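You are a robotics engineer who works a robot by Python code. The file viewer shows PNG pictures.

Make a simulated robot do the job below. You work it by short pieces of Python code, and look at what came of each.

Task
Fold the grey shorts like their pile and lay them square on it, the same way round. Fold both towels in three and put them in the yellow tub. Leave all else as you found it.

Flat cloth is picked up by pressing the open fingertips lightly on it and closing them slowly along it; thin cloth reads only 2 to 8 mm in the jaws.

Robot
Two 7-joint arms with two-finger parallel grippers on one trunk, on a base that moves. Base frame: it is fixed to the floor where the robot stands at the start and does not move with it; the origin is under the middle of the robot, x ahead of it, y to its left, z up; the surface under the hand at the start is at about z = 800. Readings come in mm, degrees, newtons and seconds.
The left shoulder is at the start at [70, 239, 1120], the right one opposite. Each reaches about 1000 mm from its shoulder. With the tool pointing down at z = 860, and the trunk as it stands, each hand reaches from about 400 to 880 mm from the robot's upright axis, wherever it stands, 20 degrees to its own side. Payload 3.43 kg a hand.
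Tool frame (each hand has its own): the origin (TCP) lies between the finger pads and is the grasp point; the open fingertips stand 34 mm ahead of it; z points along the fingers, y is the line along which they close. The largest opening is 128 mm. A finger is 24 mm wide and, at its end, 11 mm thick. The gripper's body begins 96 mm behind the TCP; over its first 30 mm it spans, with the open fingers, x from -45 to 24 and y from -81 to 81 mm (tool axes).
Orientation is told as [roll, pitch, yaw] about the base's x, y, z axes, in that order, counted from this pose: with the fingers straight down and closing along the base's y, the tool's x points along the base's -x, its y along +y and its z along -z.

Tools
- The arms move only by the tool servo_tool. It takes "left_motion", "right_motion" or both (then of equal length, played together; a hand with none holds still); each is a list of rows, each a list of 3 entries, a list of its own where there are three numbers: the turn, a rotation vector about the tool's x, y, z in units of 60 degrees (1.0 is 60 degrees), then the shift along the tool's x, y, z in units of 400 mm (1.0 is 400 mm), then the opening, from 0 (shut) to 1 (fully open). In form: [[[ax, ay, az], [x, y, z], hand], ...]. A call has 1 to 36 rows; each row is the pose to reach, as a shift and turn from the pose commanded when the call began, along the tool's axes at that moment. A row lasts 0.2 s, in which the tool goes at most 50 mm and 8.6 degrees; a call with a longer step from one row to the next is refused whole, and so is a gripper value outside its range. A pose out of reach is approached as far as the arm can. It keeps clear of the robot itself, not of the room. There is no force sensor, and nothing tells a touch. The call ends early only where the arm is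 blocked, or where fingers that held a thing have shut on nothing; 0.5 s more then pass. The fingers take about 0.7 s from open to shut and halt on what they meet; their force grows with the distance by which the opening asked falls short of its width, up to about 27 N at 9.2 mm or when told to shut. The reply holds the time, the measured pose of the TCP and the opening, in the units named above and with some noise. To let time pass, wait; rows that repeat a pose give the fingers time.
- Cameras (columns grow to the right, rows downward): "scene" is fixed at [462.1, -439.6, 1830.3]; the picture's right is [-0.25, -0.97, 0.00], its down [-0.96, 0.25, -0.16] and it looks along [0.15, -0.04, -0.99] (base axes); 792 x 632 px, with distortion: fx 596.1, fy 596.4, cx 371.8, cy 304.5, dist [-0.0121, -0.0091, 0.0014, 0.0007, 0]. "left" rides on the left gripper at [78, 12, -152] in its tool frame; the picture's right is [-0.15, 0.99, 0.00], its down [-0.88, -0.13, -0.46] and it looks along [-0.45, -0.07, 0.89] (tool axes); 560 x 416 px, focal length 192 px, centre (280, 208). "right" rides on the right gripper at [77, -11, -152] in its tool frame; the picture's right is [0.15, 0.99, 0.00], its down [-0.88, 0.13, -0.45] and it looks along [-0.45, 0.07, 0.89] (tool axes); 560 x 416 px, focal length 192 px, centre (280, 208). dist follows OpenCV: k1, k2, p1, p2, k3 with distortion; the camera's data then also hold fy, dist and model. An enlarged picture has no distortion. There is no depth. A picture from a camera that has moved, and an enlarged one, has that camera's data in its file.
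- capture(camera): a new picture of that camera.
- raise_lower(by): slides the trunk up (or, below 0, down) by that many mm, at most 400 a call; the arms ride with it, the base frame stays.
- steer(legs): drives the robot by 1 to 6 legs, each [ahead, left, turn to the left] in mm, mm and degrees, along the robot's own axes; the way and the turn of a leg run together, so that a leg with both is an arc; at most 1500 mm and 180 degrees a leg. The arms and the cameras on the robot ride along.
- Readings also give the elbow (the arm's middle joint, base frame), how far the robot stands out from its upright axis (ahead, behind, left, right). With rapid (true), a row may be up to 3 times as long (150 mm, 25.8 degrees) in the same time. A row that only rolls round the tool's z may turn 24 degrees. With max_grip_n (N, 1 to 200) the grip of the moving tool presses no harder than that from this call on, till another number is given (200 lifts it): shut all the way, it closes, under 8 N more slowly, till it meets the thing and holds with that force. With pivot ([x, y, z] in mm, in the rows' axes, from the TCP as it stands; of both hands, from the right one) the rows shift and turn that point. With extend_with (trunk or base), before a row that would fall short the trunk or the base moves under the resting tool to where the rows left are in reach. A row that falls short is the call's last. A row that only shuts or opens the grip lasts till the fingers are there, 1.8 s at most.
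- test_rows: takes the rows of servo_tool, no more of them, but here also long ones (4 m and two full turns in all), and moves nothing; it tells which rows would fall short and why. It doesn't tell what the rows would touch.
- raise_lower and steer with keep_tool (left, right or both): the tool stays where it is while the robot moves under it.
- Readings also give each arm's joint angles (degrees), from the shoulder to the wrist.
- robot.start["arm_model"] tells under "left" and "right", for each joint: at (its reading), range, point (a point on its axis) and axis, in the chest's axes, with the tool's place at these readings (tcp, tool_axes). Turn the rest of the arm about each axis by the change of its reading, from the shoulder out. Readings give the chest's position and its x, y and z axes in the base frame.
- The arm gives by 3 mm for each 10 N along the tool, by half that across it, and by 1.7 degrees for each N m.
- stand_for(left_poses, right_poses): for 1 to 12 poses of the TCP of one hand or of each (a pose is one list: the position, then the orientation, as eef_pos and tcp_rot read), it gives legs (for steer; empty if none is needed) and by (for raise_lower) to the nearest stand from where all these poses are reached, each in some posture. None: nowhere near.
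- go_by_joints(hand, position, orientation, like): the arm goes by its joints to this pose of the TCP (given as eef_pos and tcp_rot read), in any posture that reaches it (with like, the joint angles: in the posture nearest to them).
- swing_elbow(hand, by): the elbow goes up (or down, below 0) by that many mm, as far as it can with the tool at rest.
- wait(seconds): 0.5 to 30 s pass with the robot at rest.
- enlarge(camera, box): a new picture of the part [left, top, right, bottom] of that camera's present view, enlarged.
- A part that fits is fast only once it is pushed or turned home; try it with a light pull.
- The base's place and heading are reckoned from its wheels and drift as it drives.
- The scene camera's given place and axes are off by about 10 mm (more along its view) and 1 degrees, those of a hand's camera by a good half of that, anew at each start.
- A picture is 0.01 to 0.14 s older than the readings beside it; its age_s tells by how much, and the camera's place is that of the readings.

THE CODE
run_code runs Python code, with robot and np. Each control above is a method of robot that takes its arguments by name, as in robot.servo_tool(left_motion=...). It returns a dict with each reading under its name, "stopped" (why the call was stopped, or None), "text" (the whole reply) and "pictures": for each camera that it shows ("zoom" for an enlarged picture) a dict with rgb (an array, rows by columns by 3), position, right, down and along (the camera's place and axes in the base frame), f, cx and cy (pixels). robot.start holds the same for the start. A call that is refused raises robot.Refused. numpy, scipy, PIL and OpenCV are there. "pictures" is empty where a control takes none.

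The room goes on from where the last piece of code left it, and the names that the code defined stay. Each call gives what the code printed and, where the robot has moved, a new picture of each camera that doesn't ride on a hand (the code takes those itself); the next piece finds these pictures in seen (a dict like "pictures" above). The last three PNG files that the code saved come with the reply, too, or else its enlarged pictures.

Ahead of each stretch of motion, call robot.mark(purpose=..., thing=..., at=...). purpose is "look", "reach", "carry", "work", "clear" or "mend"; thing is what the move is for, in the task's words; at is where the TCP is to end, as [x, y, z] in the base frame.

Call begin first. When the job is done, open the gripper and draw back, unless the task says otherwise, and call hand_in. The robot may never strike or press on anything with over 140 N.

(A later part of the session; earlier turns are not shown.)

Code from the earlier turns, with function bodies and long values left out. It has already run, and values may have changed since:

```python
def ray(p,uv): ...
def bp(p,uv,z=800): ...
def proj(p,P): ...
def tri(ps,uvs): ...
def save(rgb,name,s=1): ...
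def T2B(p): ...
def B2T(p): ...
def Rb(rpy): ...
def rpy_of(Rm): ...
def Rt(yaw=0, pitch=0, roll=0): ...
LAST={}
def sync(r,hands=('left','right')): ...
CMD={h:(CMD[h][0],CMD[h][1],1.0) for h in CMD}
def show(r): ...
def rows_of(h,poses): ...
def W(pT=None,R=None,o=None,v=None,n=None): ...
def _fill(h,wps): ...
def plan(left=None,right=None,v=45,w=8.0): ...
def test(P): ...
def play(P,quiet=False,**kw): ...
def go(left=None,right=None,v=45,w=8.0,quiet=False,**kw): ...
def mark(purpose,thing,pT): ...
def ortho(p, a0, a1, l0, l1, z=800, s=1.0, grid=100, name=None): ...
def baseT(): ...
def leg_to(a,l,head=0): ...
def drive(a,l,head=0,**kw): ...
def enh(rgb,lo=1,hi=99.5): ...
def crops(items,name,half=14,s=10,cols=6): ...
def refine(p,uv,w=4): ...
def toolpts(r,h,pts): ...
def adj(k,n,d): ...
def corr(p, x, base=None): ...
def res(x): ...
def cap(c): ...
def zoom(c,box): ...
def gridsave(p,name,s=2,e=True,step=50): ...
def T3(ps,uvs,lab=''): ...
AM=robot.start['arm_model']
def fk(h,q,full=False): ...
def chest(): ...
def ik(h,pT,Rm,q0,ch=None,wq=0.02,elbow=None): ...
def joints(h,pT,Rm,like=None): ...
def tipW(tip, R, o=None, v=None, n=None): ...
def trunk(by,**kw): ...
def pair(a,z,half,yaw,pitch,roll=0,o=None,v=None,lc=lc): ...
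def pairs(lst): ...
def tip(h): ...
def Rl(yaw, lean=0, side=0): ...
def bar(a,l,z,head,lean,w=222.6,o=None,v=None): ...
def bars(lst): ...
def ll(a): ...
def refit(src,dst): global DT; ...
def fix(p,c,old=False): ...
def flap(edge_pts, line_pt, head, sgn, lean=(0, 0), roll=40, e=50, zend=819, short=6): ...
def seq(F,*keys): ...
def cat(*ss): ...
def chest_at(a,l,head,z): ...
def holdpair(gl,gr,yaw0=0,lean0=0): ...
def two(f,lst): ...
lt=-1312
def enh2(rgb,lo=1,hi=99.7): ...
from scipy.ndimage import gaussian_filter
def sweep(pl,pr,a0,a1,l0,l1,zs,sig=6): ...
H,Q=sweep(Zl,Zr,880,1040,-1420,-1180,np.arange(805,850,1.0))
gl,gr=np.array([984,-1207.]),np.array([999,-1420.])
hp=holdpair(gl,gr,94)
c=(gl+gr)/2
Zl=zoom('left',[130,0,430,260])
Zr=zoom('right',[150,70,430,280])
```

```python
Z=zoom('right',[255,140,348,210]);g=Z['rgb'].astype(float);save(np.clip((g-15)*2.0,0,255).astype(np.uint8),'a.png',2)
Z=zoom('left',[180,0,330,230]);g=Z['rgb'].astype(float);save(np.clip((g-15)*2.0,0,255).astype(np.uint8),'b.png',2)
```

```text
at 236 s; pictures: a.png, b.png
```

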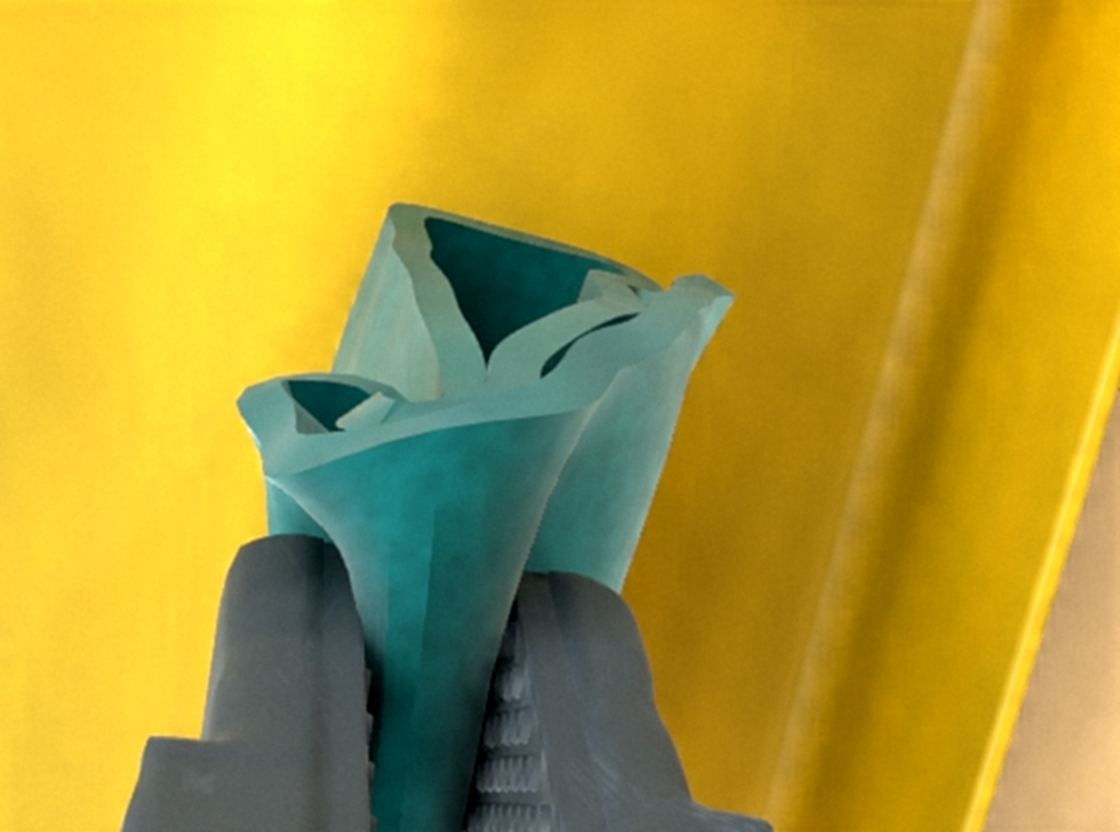

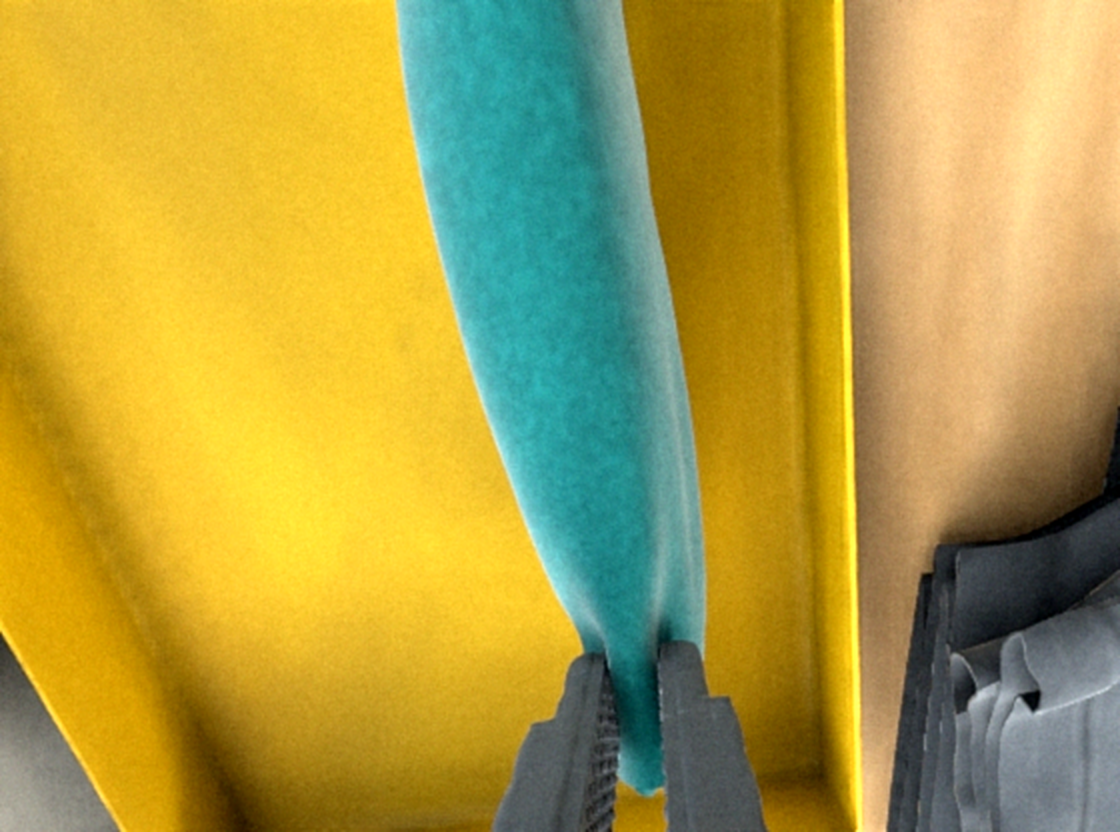

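```python
mark('mend','the teal towel',[980,-1207,848])
play(plan(**two(hp,[(872,c[1]-6,908,0),(905,c[1]-4,880,0),(960,c[1]-2,842,0),(992,c[1],826,0),(988,c[1],814,0)]),v=20),quiet=True)
print(B2T(LAST['left_eef_pos']),B2T(LAST['right_eef_pos']))
mark('clear','the teal towel',[905,-1205,1000])
play(plan(**two(hp,[(992,c[1],813,0,0,0.43,None,5)])),quiet=True)
play(plan(**two(hp,[(992,c[1],858,0,0,0.43,23),(915,lt,965,-2)]),v=45))
Zl=zoom('left',[130,0,430,260]);Zr=zoom('right',[150,70,430,280])
save(np.hstack([ortho(Zl,830,1080,-1500,-1120,z=817,s=2,grid=50),ortho(Zr,830,1080,-1500,-1120,z=817,s=2,grid=50)]),'a.png')
Zl=zoom('left',[150,0,330,190]);Zr=zoom('right',[200,125,340,280])
save(np.hstack([enh2(Zl['rgb']),enh2(Zr['rgb'])]),'b.png',1.4)
H,Q=sweep(Zl,Zr,880,1040,-1420,-1180,np.arange(805,850,1.0))
for i in range(20,160,12): print(1040-i,[int(H[i,j]) if Q[i,j]>0.5 else 0 for j in range(10,240,20)])
```

```text
[  980.9 -1208.5   849.7] [  995.9 -1420.5   849.9]
t=251.6 stopped=None
 left: T[  911.4 -1205.9   998.4] rotT[ 0.2 -0.1 92.3] open 55.8 elbowT[ 690.1 -945.6 1265. ] q[94.3, 14.1, -98.0, 70.1, 96.2, -84.9, 148.3]
 right: T[  918.5 -1419.9   998.4] rotT[ 0.   0.2 92.1] open 55.0 elbowT[  662.7 -1648.9  1247. ] q[91.5, 24.9, -92.6, 73.9, 91.4, -88.4, -43.7]
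 base T[  192.  -1250.2] head -0.7 chest z 1237.8 trunk [-718.0, 222.0]
1020 [0, 0, 0, 814, 841, 807, 819, 837, 811, 806, 805, 0]
1008 [0, 0, 0, 818, 839, 0, 0, 0, 0, 849, 0, 0]
996 [0, 0, 0, 0, 0, 0, 0, 0, 0, 822, 0, 0]
984 [0, 0, 0, 0, 0, 0, 0, 0, 0, 816, 0, 0]
972 [0, 0, 0, 0, 0, 0, 0, 0, 0, 0, 0, 0]
960 [0, 0, 0, 0, 0, 0, 0, 0, 0, 0, 0, 0]
948 [827, 0, 0, 0, 0, 0, 0, 0, 0, 0, 0, 0]
936 [826, 813, 814, 813, 813, 0, 813, 0, 0, 813, 0, 0]
924 [826, 815, 814, 813, 813, 813, 813, 813, 813, 813, 0, 0]
912 [826, 815, 815, 814, 814, 814, 814, 814, 815, 837, 805, 0]
900 [827, 816, 816, 815, 815, 815, 816, 816, 847, 834, 805, 0]
888 [815, 816, 816, 815, 816, 814, 815, 815, 844, 815, 811, 0]
at 252 s; pictures: scene, a.png, b.png
```

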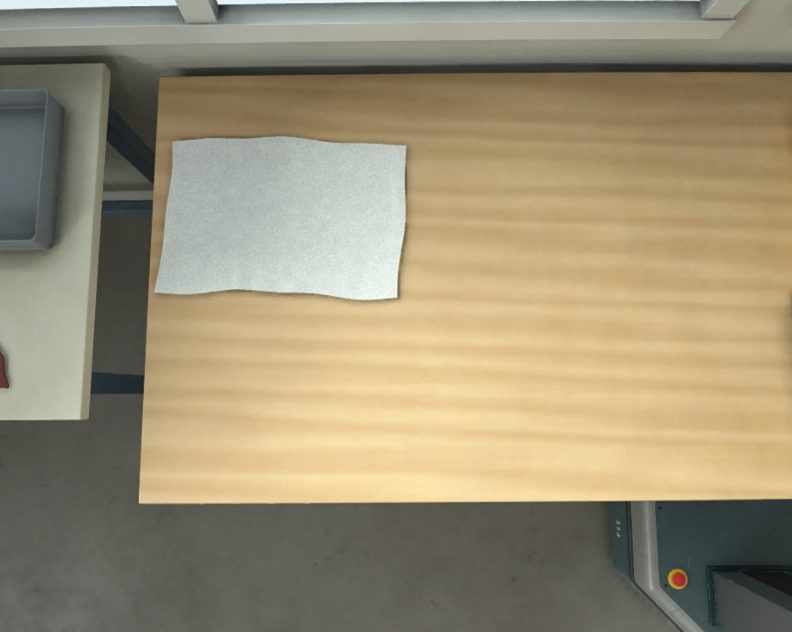

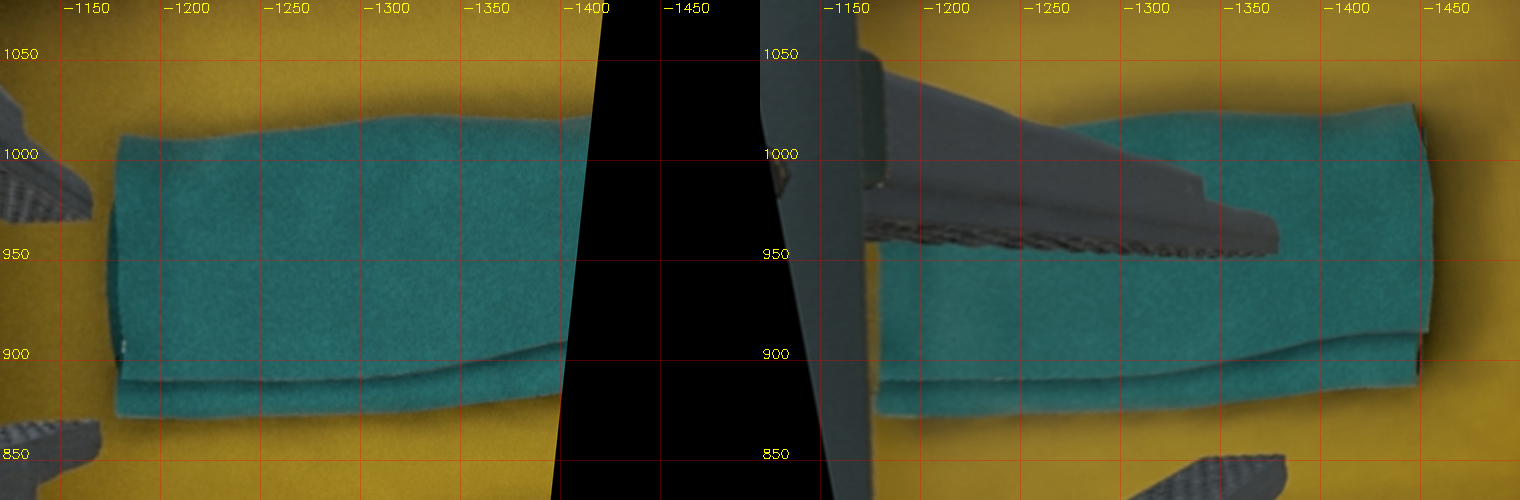

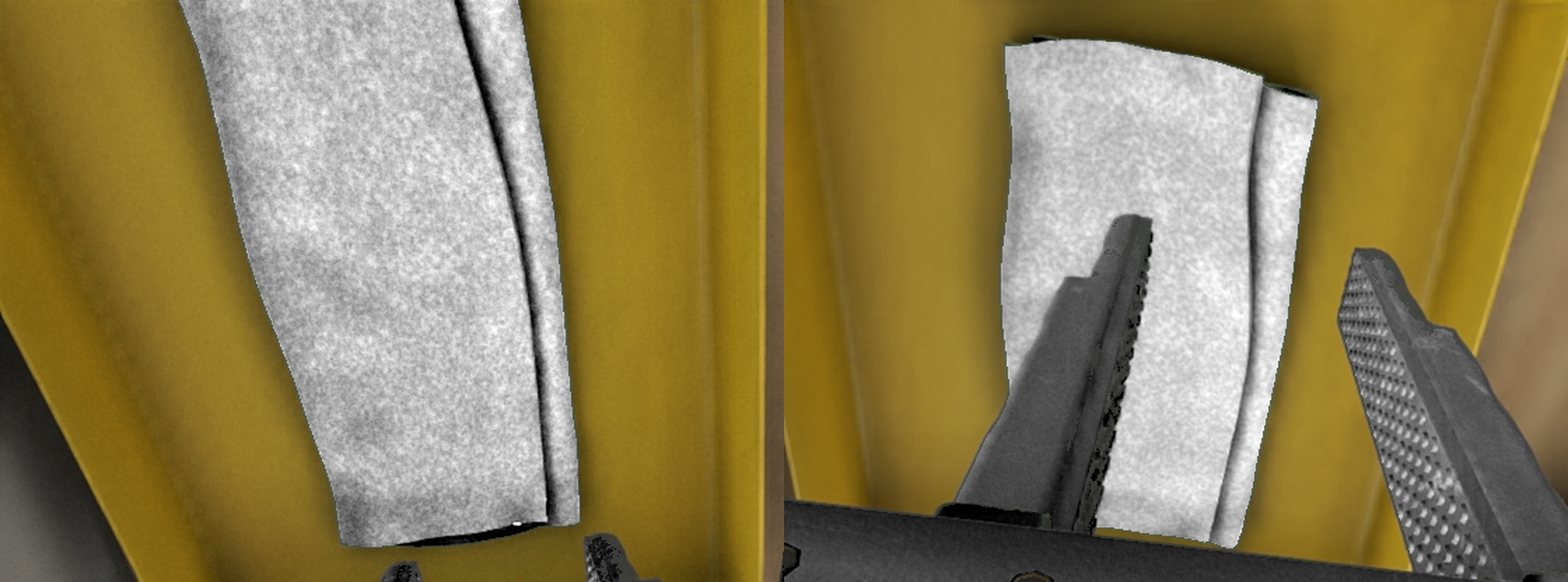

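```python
def margin(h,pT,Rm,ch,q0):
    q,e,el=ik(h,pT,Rm,q0,ch);lo,hi=np.array(AM[h]['range']).T
    return (-e if e>1 else min((q-lo)[[0,1,2,4,5,6]].min(),(hi-q).min(),q[3]-15))
qL=np.array([86,15,-99,60,84,-77,60.]);qR=np.array([86,15,-99,80,84,-77,90.])
def evalstand(st,ln,roll=33):
    ch=chest_at(*st);m=[]
    G1=flap([(983,48),(760,57)],np.array([872,-85.]),-1.5,+1,lean=(ln,ln),roll=roll,e=54)
    G2=flap([(981,-372),(759,-361)],np.array([870,-228.]),-1.5,-1,lean=(ln,ln),roll=roll,e=54)
    for G in (G1,G2):
        for h,q0 in(('left',qL),('right',qR)):
            for k in('down','out'):
                w=G[h][k];m.append(margin(h,B2T(w['p']),w['R'],ch,q0))
    return np.round(m)
for ln in(-10,-18):
  for st in ((170,-270,0,1120),(170,-270,-8,1120),(150,-230,-8,1120),(150,-230,-14,1120),(190,-300,-5,1120),(150,-230,-8,1238)):
    m=evalstand(st,ln);print(ln,st,round(np.hypot(415-st[0],-10-st[1])),m)
```

```text
-10 (170, -270, 0, 1120) 357 [ 40.  12. -16.  36.  -2.  38.  36.  -9.]
-10 (170, -270, -8, 1120) 357 [ 41.  20. -54.  37.  26.  44.  37. -47.]
-10 (150, -230, -8, 1120) 344 [ 40.  15. -35.  41.  -3.  43.  38. -28.]
-10 (150, -230, -14, 1120) 344 [ 41.  19. -63.  34.  25.  46.  34. -57.]
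-10 (190, -300, -5, 1120) 367 [ 41.  20. -55.  38.  28.  44.  35. -48.]
-10 (150, -230, -8, 1238) 344 [ 41.  -1. -38.  40. -11.  38.  40. -31.]
-18 (170, -270, 0, 1120) 357 [ 48.  19. -13.  30.  17.  50.  30.  -5.]
-18 (170, -270, -8, 1120) 357 [ 48.  23. -51.  37.  31.  53.  37. -43.]
-18 (150, -230, -8, 1120) 344 [ 47.  24. -29.  38.  22.  53.  38. -23.]
-18 (150, -230, -14, 1120) 344 [ 47.  22. -58.  35.  33.  55.  36. -51.]
-18 (190, -300, -5, 1120) 367 [ 48.  23. -53.  33.  32.  53.  33. -45.]
-18 (150, -230, -8, 1238) 344 [ 46.  21. -32.  42.  16.  49.  39. -25.]
at 252 s; pictures: none, as the robot has not moved
```

```python
for ln in(-15,-20):
  for st in ((150,-225,0,1120),(150,-235,3,1120),(165,-250,3,1120),(170,-270,6,1120),(130,-200,0,1120)):
    m=evalstand(st,ln,30);print(ln,st,round(np.hypot(415-st[0],-10-st[1])),m)
```

```text
-15 (150, -225, 0, 1120) 341 [ 44.  -4.   4.  34. -11.  39.  33.   7.]
-15 (150, -235, 3, 1120) 348 [ 40.  -6.   7.  32. -17.  34.  31.  10.]
-15 (165, -250, 3, 1120) 347 [45.  8.  5. 30. -4. 40. 29.  8.]
-15 (170, -270, 6, 1120) 357 [42.  6.  6. 28. -5. 37. 27.  9.]
-15 (130, -200, 0, 1120) 343 [ 37. -18.   7.  36. -29.  30.  36.  10.]
-20 (150, -225, 0, 1120) 341 [49. 11.  4. 30.  3. 47. 29.  8.]
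-20 (150, -235, 3, 1120) 348 [48.  6.  7. 28. -5. 42. 27. 10.]
-20 (165, -250, 3, 1120) 347 [49. 13.  5. 26.  7. 47. 26.  8.]
-20 (170, -270, 6, 1120) 357 [49. 11.  6. 25.  6. 45. 24.  9.]
-20 (130, -200, 0, 1120) 343 [ 45.  -7.   8.  32. -18.  39.  32.  11.]
at 252 s; pictures: none, as the robot has not moved
```

```python
mark('reach','the white towel',[880,-170,998])
drive(163,-258,3)
La=cap('left');Ra=cap('right')
o1=ortho(La,690,1060,-420,110,z=803,s=1.5,grid=50);o2=ortho(Ra,690,1060,-420,110,z=803,s=1.5,grid=50)
save(np.hstack([o1,o2]),'a.png')
```

```text
t=256.9 stopped=None
 left: T[ 874.9 -178.7  999.5] rotT[ 0.2 -0.1 95.6] open 55.8 elbowT[ 639.6   69.  1266. ] q[94.3, 14.1, -98.0, 70.1, 96.2, -85.0, 148.3]
 right: T[ 894.9 -391.2  999. ] rotT[ 0.   0.1 95.5] open 55.0 elbowT[ 653.5 -634.1 1247. ] q[91.5, 24.9, -92.5, 73.9, 91.5, -88.4, -43.7]
 base T[ 166.8 -265.6] head 2.8 chest z 1237.8 trunk [-718.0, 222.0]
at 257 s; pictures: scene, a.png
```

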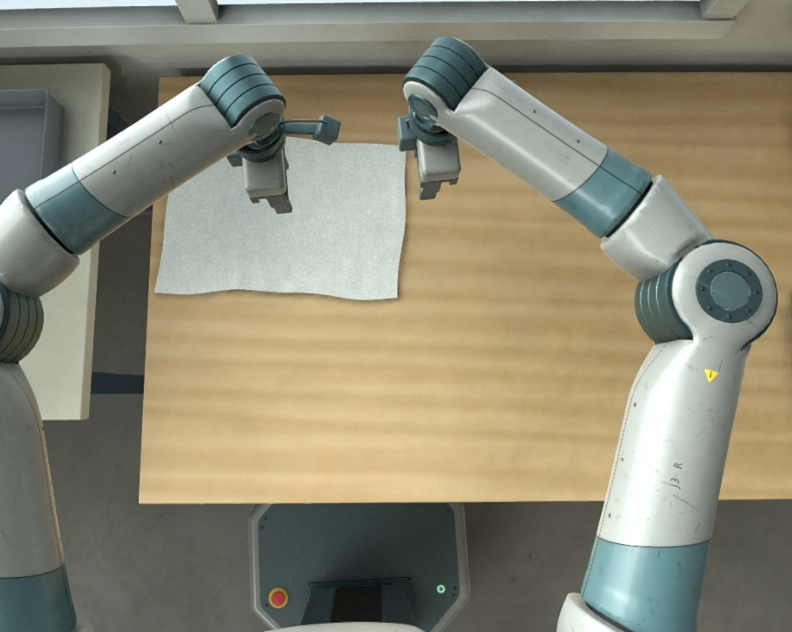

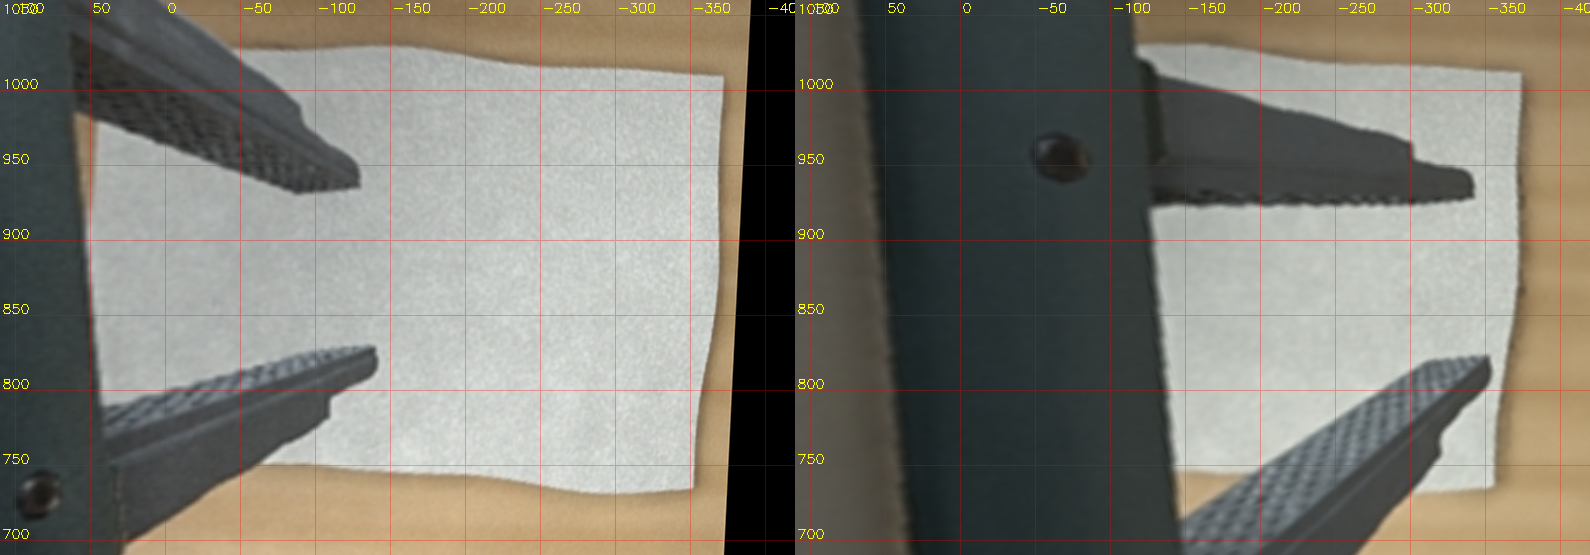

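```python
DT=[np.eye(2),np.zeros(2)]
refit([(731,-344),(1008,-358),(1022,-135),(741,-70)],[(735,-354),(1011,-373),(1030,-150),(750.5,-80)])
tf=lambda p:DT[0]@np.array(p,float)+DT[1]
print([tf(p) for p in[(733,78),(1011,66),(760,74),(985,64),(870,68),(757,-344),(982,-357),(870,-357)]])
mark('reach','the white towel',[982,22,886])
trunk(-118)
F1=flap([tf((987,64)),tf((762,74))],tf((872,68.5-134)),-2.4,+1,lean=(-20,-20),roll=30,e=50)
pre=dict(left=[tipW([930,-90,870],Rl(62,-7)),tipW([972,-25,868],Rl(30,-14),o=.36)],right=[tipW([825,-280,870],Rl(62,-7)),tipW([775,-130,868],Rl(30,-14),o=.36)])
test(plan(**cat(pre,seq(F1,'above','down','arc','out')),v=45,w=12))
P=plan(**cat(pre,seq(F1,'above')),w=8.4);r=test(P)
if 'every row' in r['text']:
    play(P)
    Zl=zoom('left',[170,70,390,260]);Zr=zoom('right',[170,70,390,260])
    save(np.hstack([ortho(Zl,900,1080,-60,120,z=803,s=3.5,grid=20),ortho(Zr,690,870,-60,120,z=803,s=3.5,grid=20)]),'a.png')
```

```text
turn -1.1127038827857263 resid 0.5512543663562326
[array([745.1,  68.2]), array([1022.8,   50.8]), array([772. ,  63.7]), array([996.8,  49.3]), array([881.8,  55.6]), array([ 760.9, -354.2]), array([ 985.6, -371.5]), array([ 873.6, -369.4])]
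t=259.0 stopped=None
 left: T[ 874.2 -178.3  882. ] rotT[ 0.2 -0.1 95.6] open 55.8 elbowT[ 639.6   68.9 1147. ] q[94.1, 14.1, -97.7, 70.1, 95.9, -85.1, 148.3]
 right: T[ 894.2 -390.6  881.5] rotT[-0.1  0.1 95.5] open 55.0 elbowT[ 654.5 -633.8 1130. ] q[91.4, 24.9, -92.6, 73.8, 91.4, -88.3, -43.8]
 base T[ 166.8 -265.6] head 2.8 chest z 1121.4 trunk [-600.0, 340.0]
27 rows: every row is in reach
13 rows: every row is in reach
t=262.4 stopped=None
 left: T[986.3  23.5 885. ] rotT[  0.1 -19.8  -2.7] open 45.6 elbowT[ 599.8  177.6 1135. ] q[93.0, 29.6, -97.6, 65.2, 84.2, -68.3, 32.2]
 right: T[762.1  37.5 885.6] rotT[ -0.2 -19.8  -2.6] open 46.0 elbowT[ 619.8 -292.9 1124. ] q[90.9, -22.1, -92.9, 61.0, 72.3, -87.2, 89.4]
 base T[ 166.8 -265.7] head 2.8 chest z 1119.3 trunk [-600.0, 340.0]
at 262 s; pictures: scene, a.png
```

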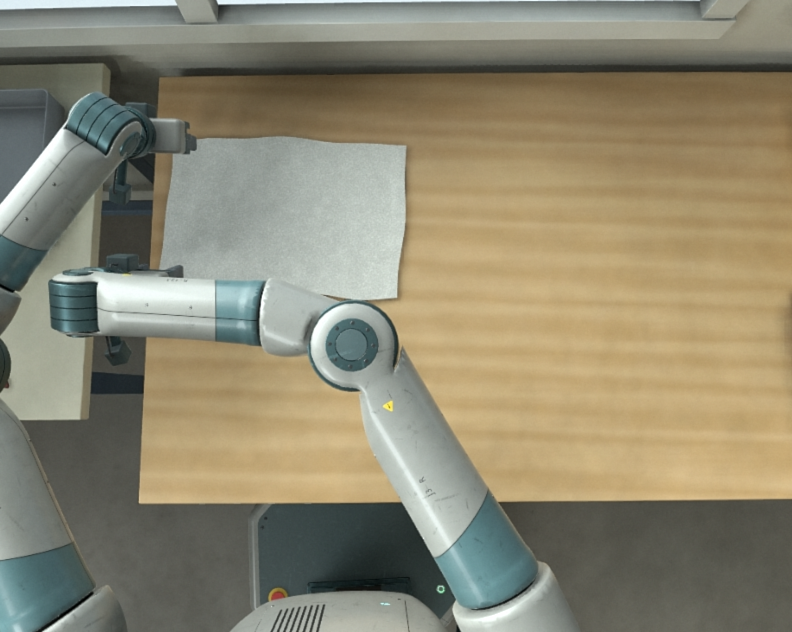

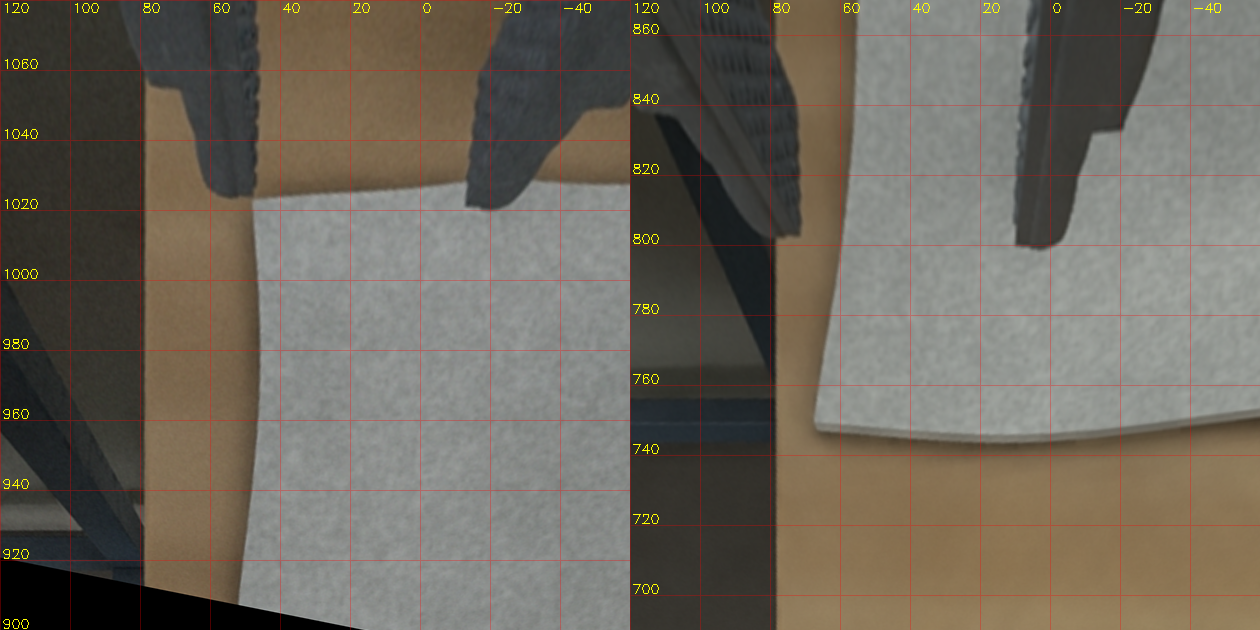

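```python
F1=flap([(1000,46.5),(779,63)],np.array([885,54-131.]),-2.8,+1,lean=(-20,-20),roll=30,e=50)
r=test(plan(**seq(F1,'down','shut','arc','out'),v=30))
mark('reach','the white towel',[987,20,837])
play(plan(**seq(F1,'down')),quiet=True);print(B2T(LAST['left_eef_pos']),B2T(LAST['right_eef_pos']),B2T(CMD['left'][0]))
mark('work','the white towel',[987,0,837])
play(plan(**seq(F1,'shut')))
S=zoom('scene',[130,110,430,330]);ortho(S,700,1060,-400,80,z=803,s=2,grid=20,name='a.png');
Zl=zoom('left',[190,110,370,245]);Zr=zoom('right',[190,110,370,245]);save(np.hstack([Zl['rgb'],Zr['rgb']]),'b.png',1.3)
```

```text
22 rows: every row is in reach
[986.9  21.  838.7] [765.9  38.4 840.3] [987.1  20.1 837.1]
t=265.1 stopped=None
 left: T[985.5   2.5 839.5] rotT[ -0.2 -20.2  -2.7] open 7.0 elbowT[ 606.8  165.9 1112. ] q[89.2, 27.8, -98.7, 65.0, 81.6, -64.3, 34.9]
 right: T[765.3  18.8 840.3] rotT[  0.1 -20.5  -2.8] open 7.0 elbowT[ 628.8 -312.3 1096. ] q[86.6, -19.2, -95.5, 64.8, 68.1, -84.8, 91.7]
 base T[ 166.8 -265.6] head 2.8 chest z 1122.0 trunk [-600.0, 340.0]
at 265 s; pictures: scene, a.png, b.png
```

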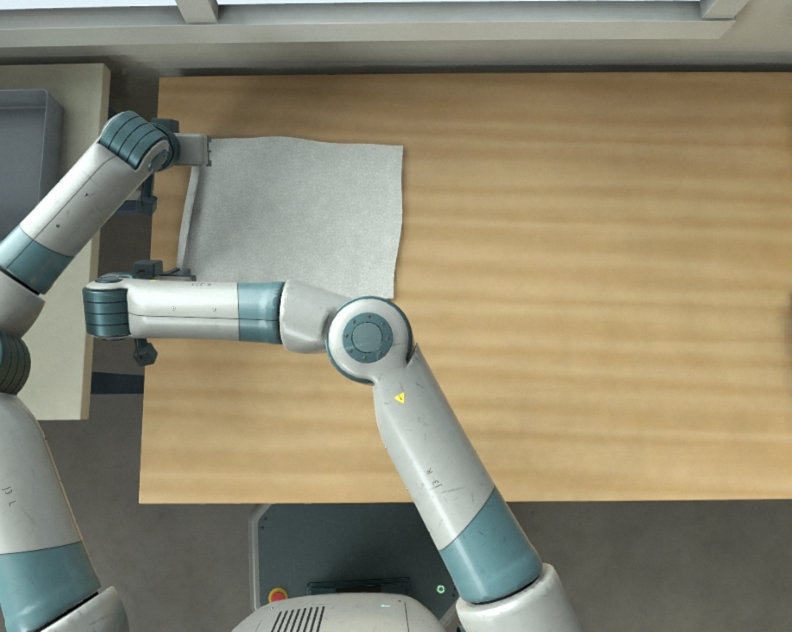

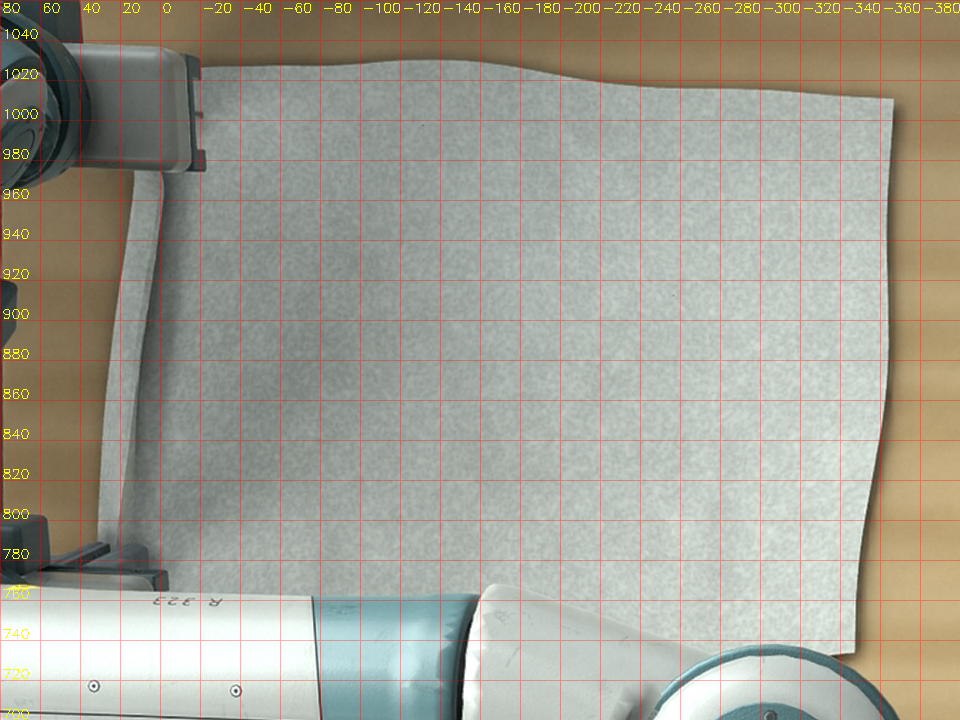

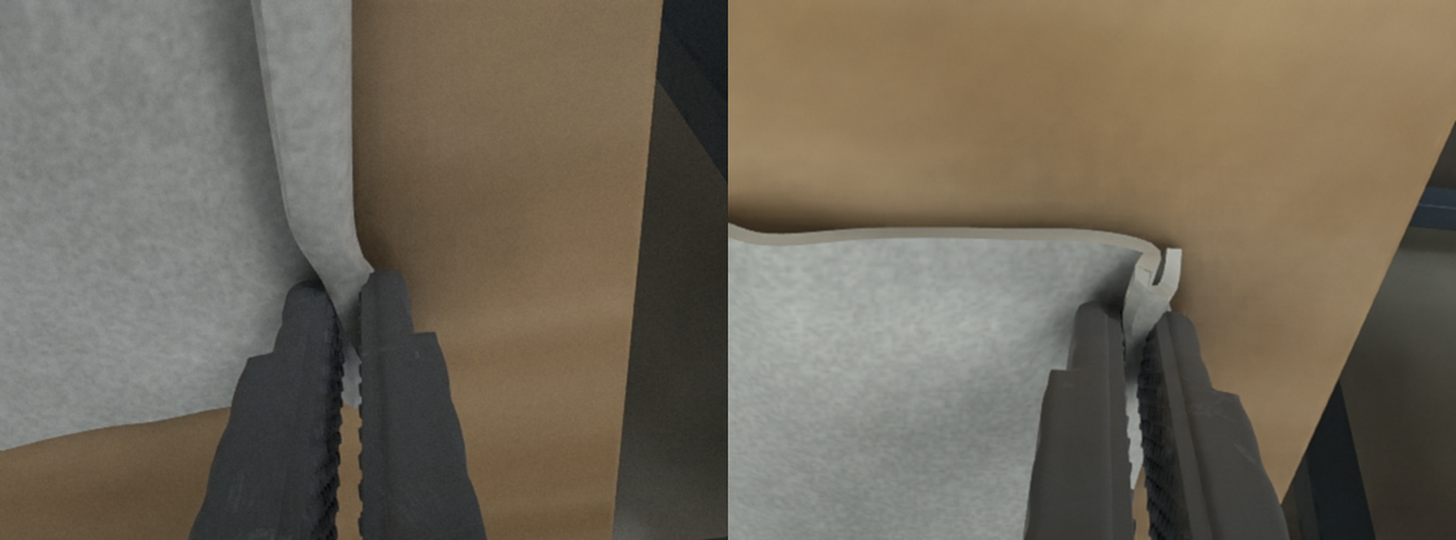

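```python
F1=flap([(1000,53),(779,69.5)],np.array([885,60.5-131.]),-2.8,+1,lean=(-20,-20),roll=30,e=54,zend=818)
print(F1['left']['end'],F1['right']['end'])
F2=flap([(987,-365),(764,-348.5)],np.array([872,-222.]),-3.0,-1,lean=(-20,-20),roll=30,e=50,zend=822)
mid=dict(left=[tipW([990,-262,888],Rl(-3,-20,12))],right=[tipW([768,-248,888],Rl(-3,-20,12))])
r=test(plan(**cat(seq(F1,'arc','out'),mid,seq(F2,'above','down','arc','out')),v=45,w=12))
if 'every row' in r['text']:
    mark('work','the white towel',[981,-167,850])
    play(plan(**seq(F1,'arc'),v=25),quiet=True)
    mark('clear','the white towel',[980,-200,885])
    play(plan(**seq(F1,'rel')),quiet=True)
    mark('reach','the white towel',[975,-338,886])
    play(plan(**cat(seq(F1,'out'),mid,seq(F2,'above')),v=40))
    S=zoom('scene',[130,110,430,330]);ortho(S,700,1060,-400,0,z=807,s=2.5,grid=20,name='a.png');
    Zl=zoom('left',[170,40,420,260]);Zr=zoom('right',[170,70,420,260])
    save(np.hstack([ortho(Zl,880,1060,-400,-170,z=804,s=3,grid=20),ortho(Zr,690,870,-400,-170,z=804,s=3,grid=20)]),'b.png')
```

```text
[ 990.2 -147.7] [ 768.6 -142.6]
29 rows: every row is in reach
t=276.0 stopped=None
 left: T[ 977.7 -337.4  885.8] rotT[ -0.  -19.9  -2.8] open 46.4 elbowT[ 643.3 -104.4 1130. ] q[92.1, -9.1, -97.6, 42.2, 82.4, -72.3, 48.2]
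 right: T[ 755.2 -320.9  885.7] rotT[  0.1 -19.8  -3. ] open 46.0 elbowT[ 647.  -653.2 1137. ] q[93.1, 27.5, -95.2, 116.6, 70.7, -87.2, 95.9]
 base T[ 166.8 -265.6] head 2.8 chest z 1118.7 trunk [-600.0, 340.0]
at 276 s; pictures: scene, a.png, b.png
```

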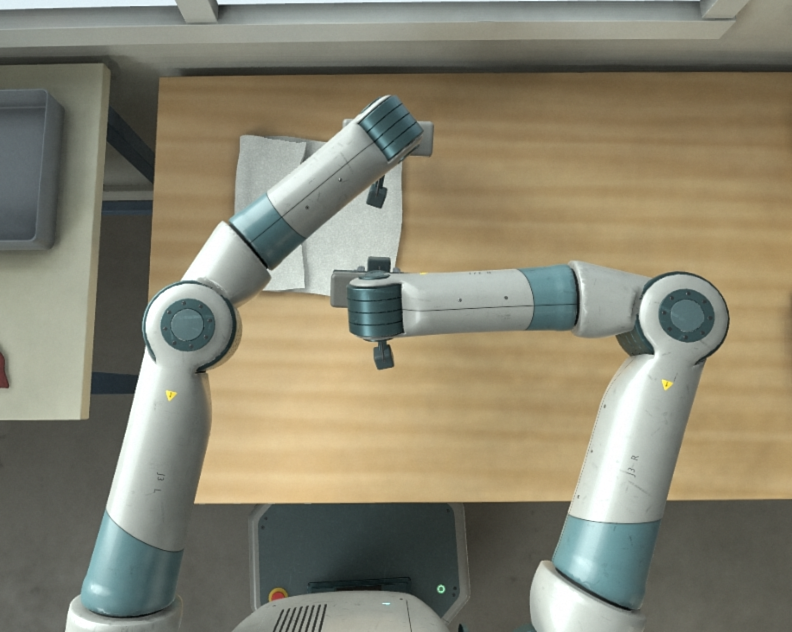

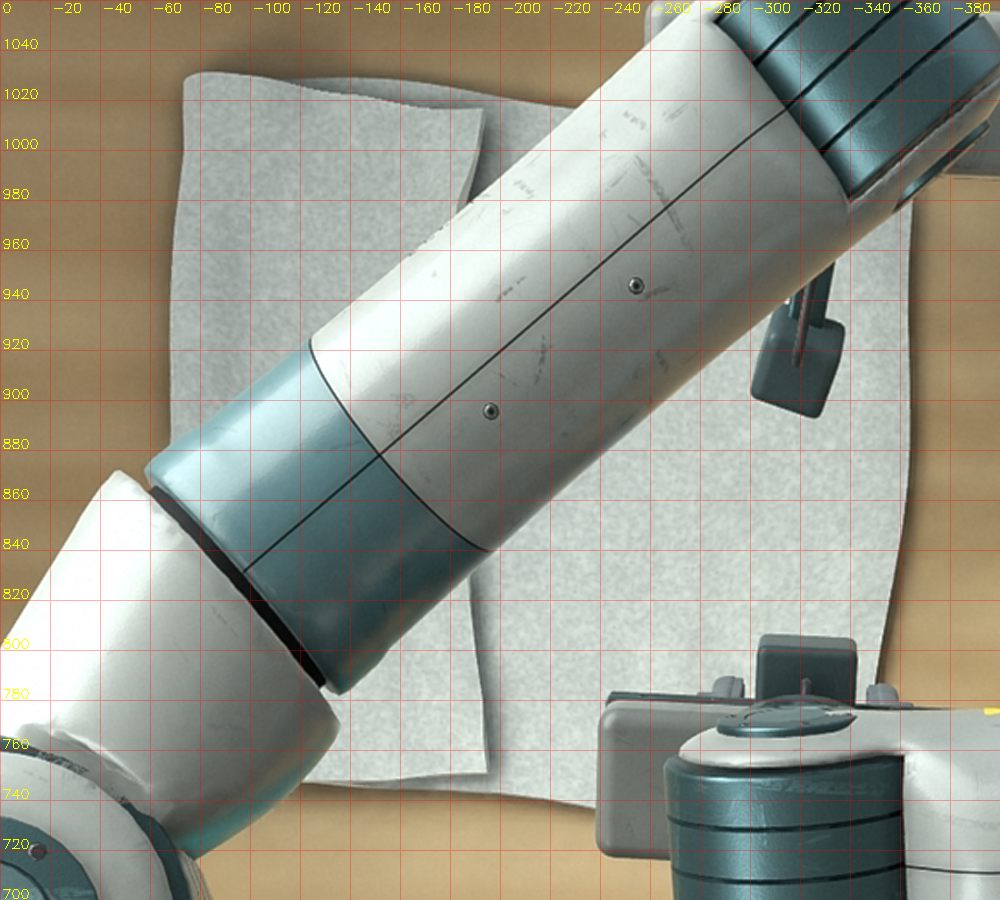

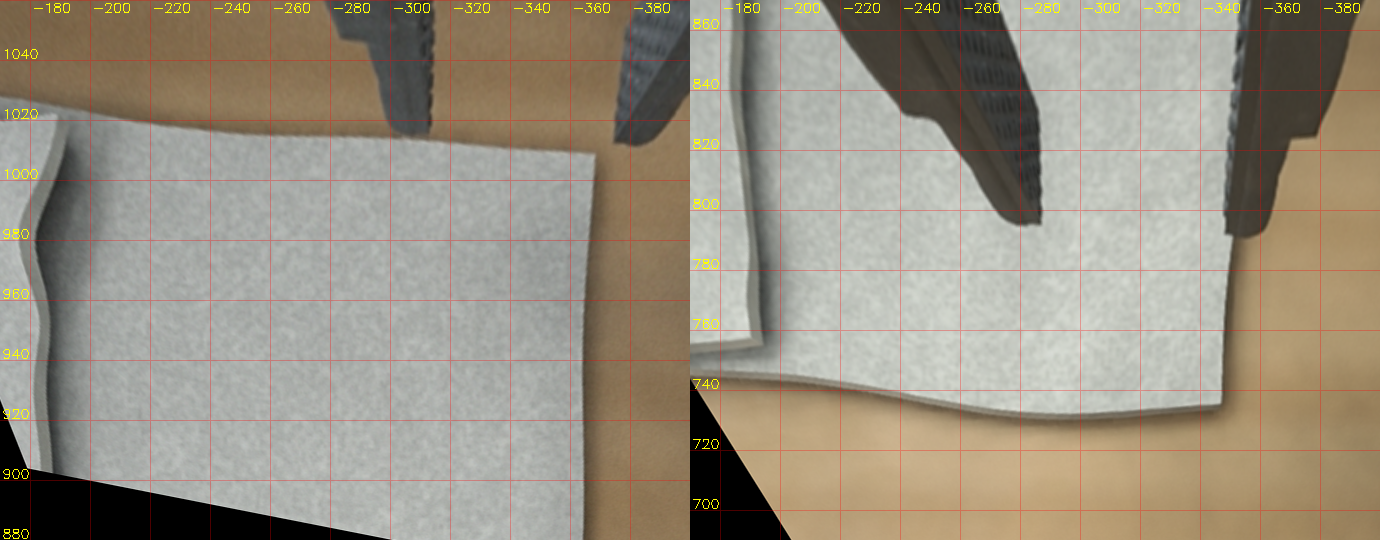

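```python
F2=flap([(987,-365.5),(764,-348)],np.array([872,-216.]),-3.0,-1,lean=(-20,-20),roll=30,e=50,zend=822)
mark('reach','the white towel',[976,-338,837])
play(plan(**seq(F2,'down')),quiet=True);print(B2T(LAST['left_eef_pos']),B2T(LAST['right_eef_pos']))
mark('work','the white towel',[985,-120,855])
play(plan(**seq(F2,'shut')),quiet=True);print(LAST['left_opening'],LAST['right_opening'])
S=zoom('scene',[130,110,430,330]);ortho(S,700,1060,-400,0,z=807,s=2.5,grid=20,name='a.png');
Zl=zoom('left',[190,110,370,245]);Zr=zoom('right',[190,110,370,245]);save(np.hstack([Zl['rgb'],Zr['rgb']]),'b.png',1.3)
if min(LAST['left_opening'],LAST['right_opening'])>3.5:
    F2=flap([(987,-370.5),(764,-353)],np.array([872,-220.]),-3.0,-1,lean=(-20,-20),roll=30,e=54,zend=822,short=4)
    print(F2['left']['end'],F2['right']['end'])
    play(plan(**seq(F2,'arc'),v=25))
    Zl=cap('left');Zr=cap('right');save(np.hstack([Zl['rgb'],Zr['rgb']]),'b.png',1.5)
    S=zoom('scene',[130,110,430,330]);ortho(S,700,1060,-300,0,z=812,s=2.5,grid=20,name='c.png');
```

```text
[ 977.3 -338.7  838.8] [ 754.8 -320.6  840.1]
6.2 4.7
[ 999.2 -137.3] [ 775.6 -131.4]
t=282.6 stopped=None
 left: T[ 990.5 -118.8  853. ] rotT[-29.8 -19.9  -2.8] open 3.9 elbowT[ 613.5  139.8 1057. ] q[80.2, 24.0, -80.5, 57.3, 100.0, -60.4, 16.1]
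 right: T[ 768.1 -113.   852.3] rotT[-29.9 -20.2  -3.1] open 4.3 elbowT[ 630.3 -314.  1131. ] q[93.0, -19.1, -107.7, 63.7, 81.1, -104.2, 92.5]
 base T[ 166.8 -265.6] head 2.8 chest z 1120.3 trunk [-600.0, 340.0]
at 283 s; pictures: scene, a.png, b.png, c.png
```

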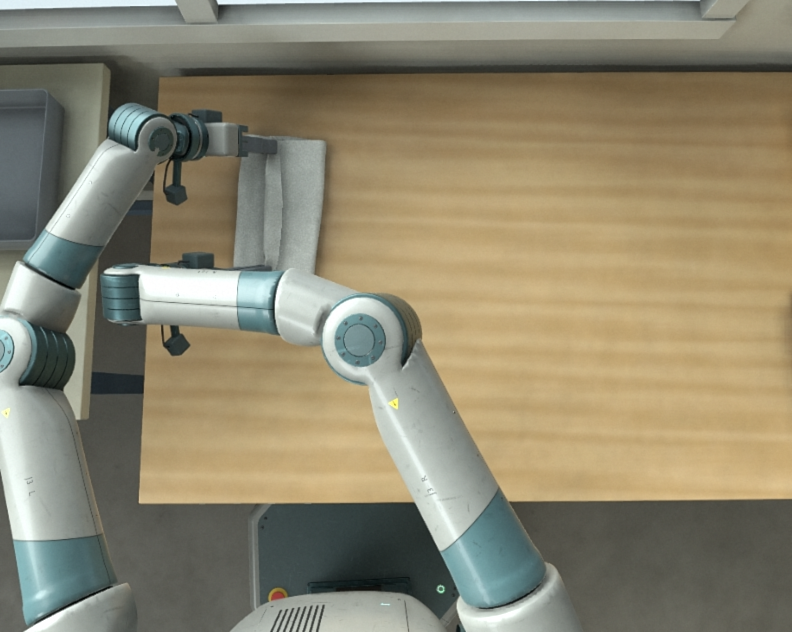

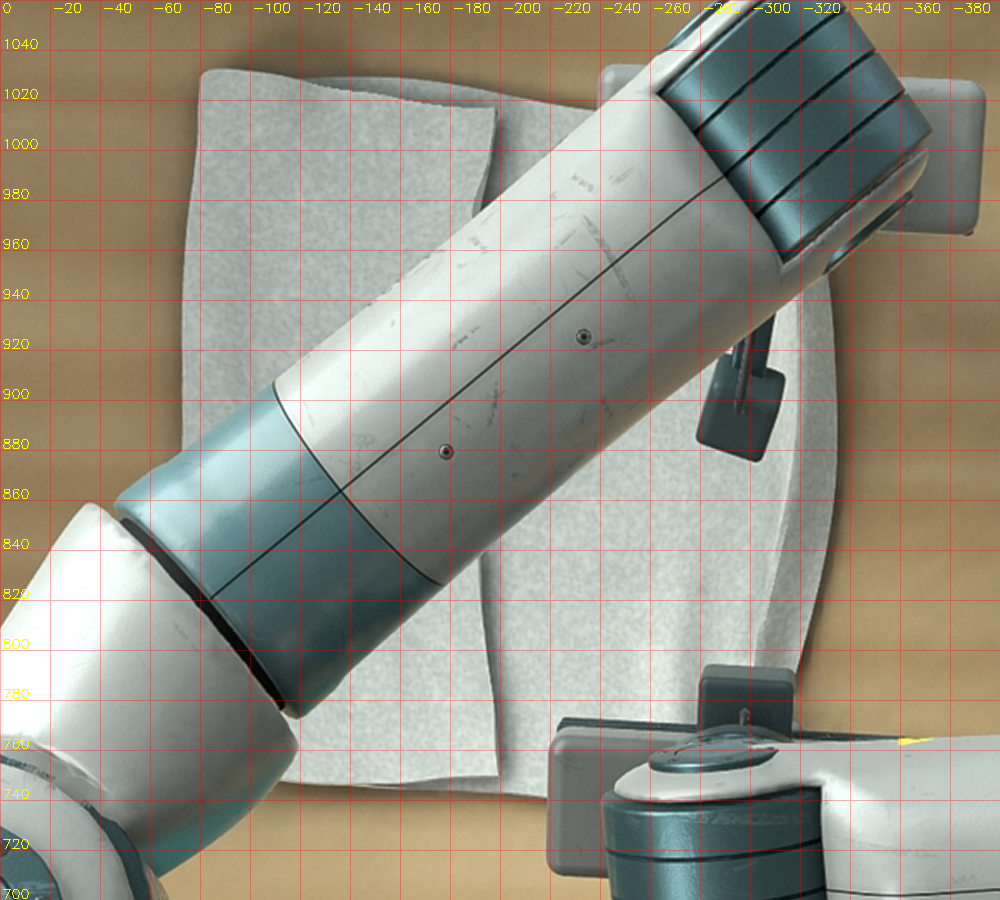

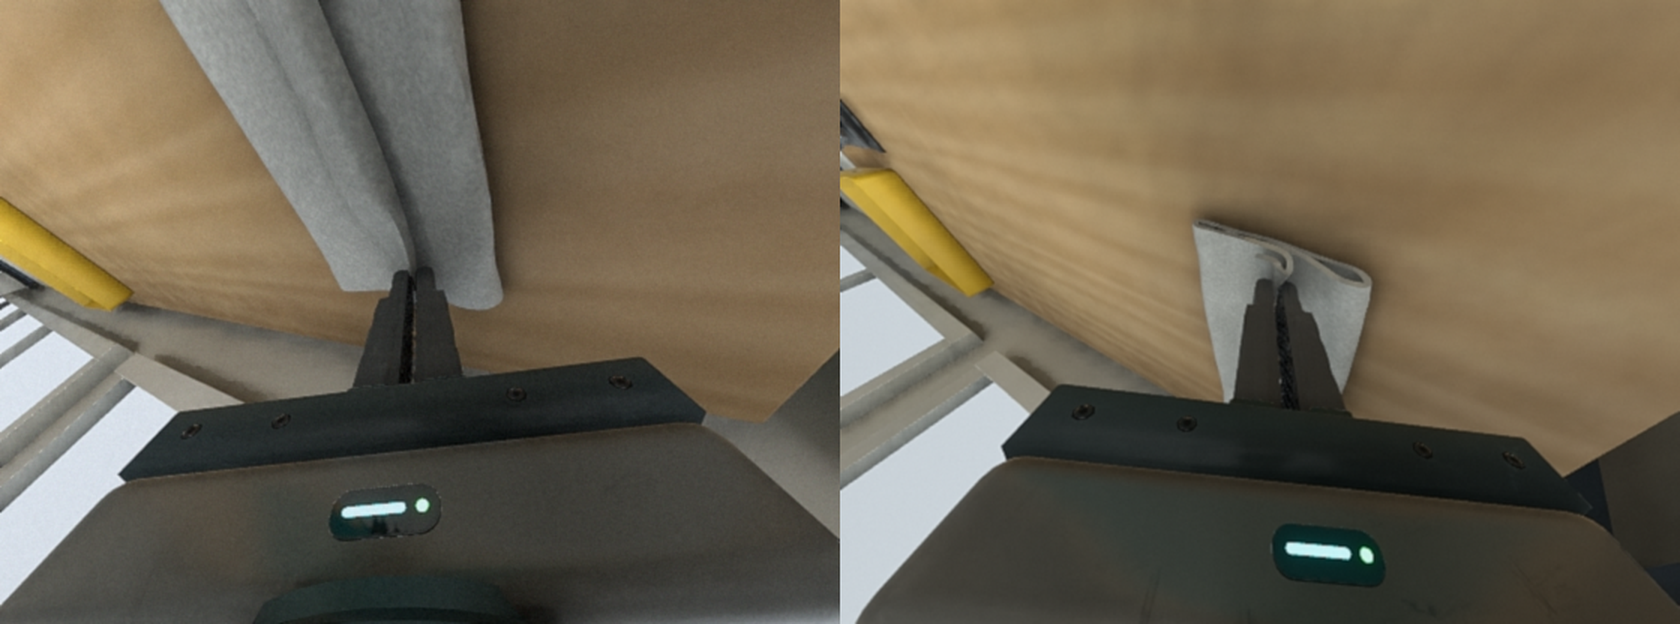

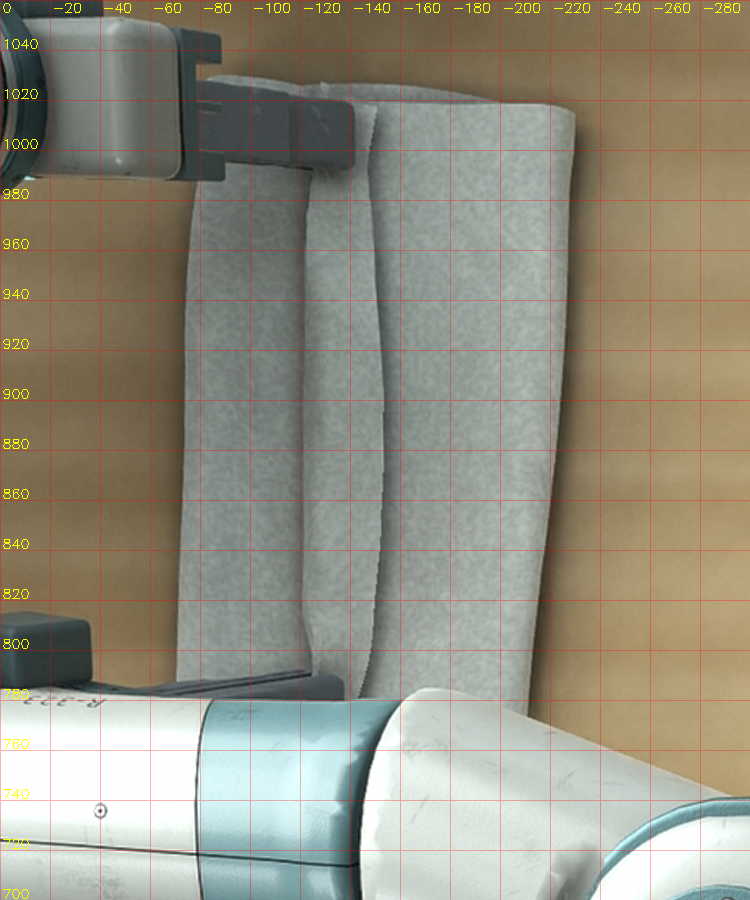

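```python
mark('clear','the white towel',[985,-110,895])
play(plan(**seq(F2,'rel')),quiet=True)
mark('reach','the white towel',[983,-195,910])
ab=dict(left=[tipW([992,-140,885],Rl(-4,-16,-10)),tipW([988,-196,878],Rl(-4,-11,0),o=0.44)],right=[tipW([774,-130,885],Rl(-4,-16,-10)),tipW([774,-179,878],Rl(-4,-11,0),o=0.44)])
P=plan(**cat(seq(F2,'out'),ab),v=40);r=test(P)
if 'every row' in r['text']:
    play(P)
    S=zoom('scene',[130,110,430,330]);ortho(S,700,1060,-300,0,z=814,s=2.5,grid=20,name='a.png');
    Zl=zoom('left',[150,20,430,260]);Zr=zoom('right',[150,70,430,270])
    save(np.hstack([Zl['rgb'],Zr['rgb']]),'b.png',1.4)
    save(np.hstack([ortho(Zl,870,1050,-250,-50,z=813,s=3.5,grid=20),ortho(Zr,710,890,-250,-50,z=813,s=3.5,grid=20)]),'c.png')
```

```text
7 rows: every row is in reach
t=286.7 stopped=None
 left: T[ 982.4 -195.9  910.8] rotT[  0.9 -11.   -4.1] open 56.6 elbowT[ 650.    -8.8 1145. ] q[93.5, 3.6, -94.0, 45.7, 87.8, -81.1, 35.7]
 right: T[ 769.  -179.3  910.4] rotT[  0.7 -11.   -4. ] open 56.6 elbowT[ 672.8 -514.7 1154. ] q[94.5, 8.7, -92.2, 93.9, 83.1, -87.8, 92.2]
 base T[ 166.8 -265.7] head 2.8 chest z 1120.7 trunk [-600.0, 340.0]
at 287 s; pictures: scene, a.png, b.png, c.png
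```

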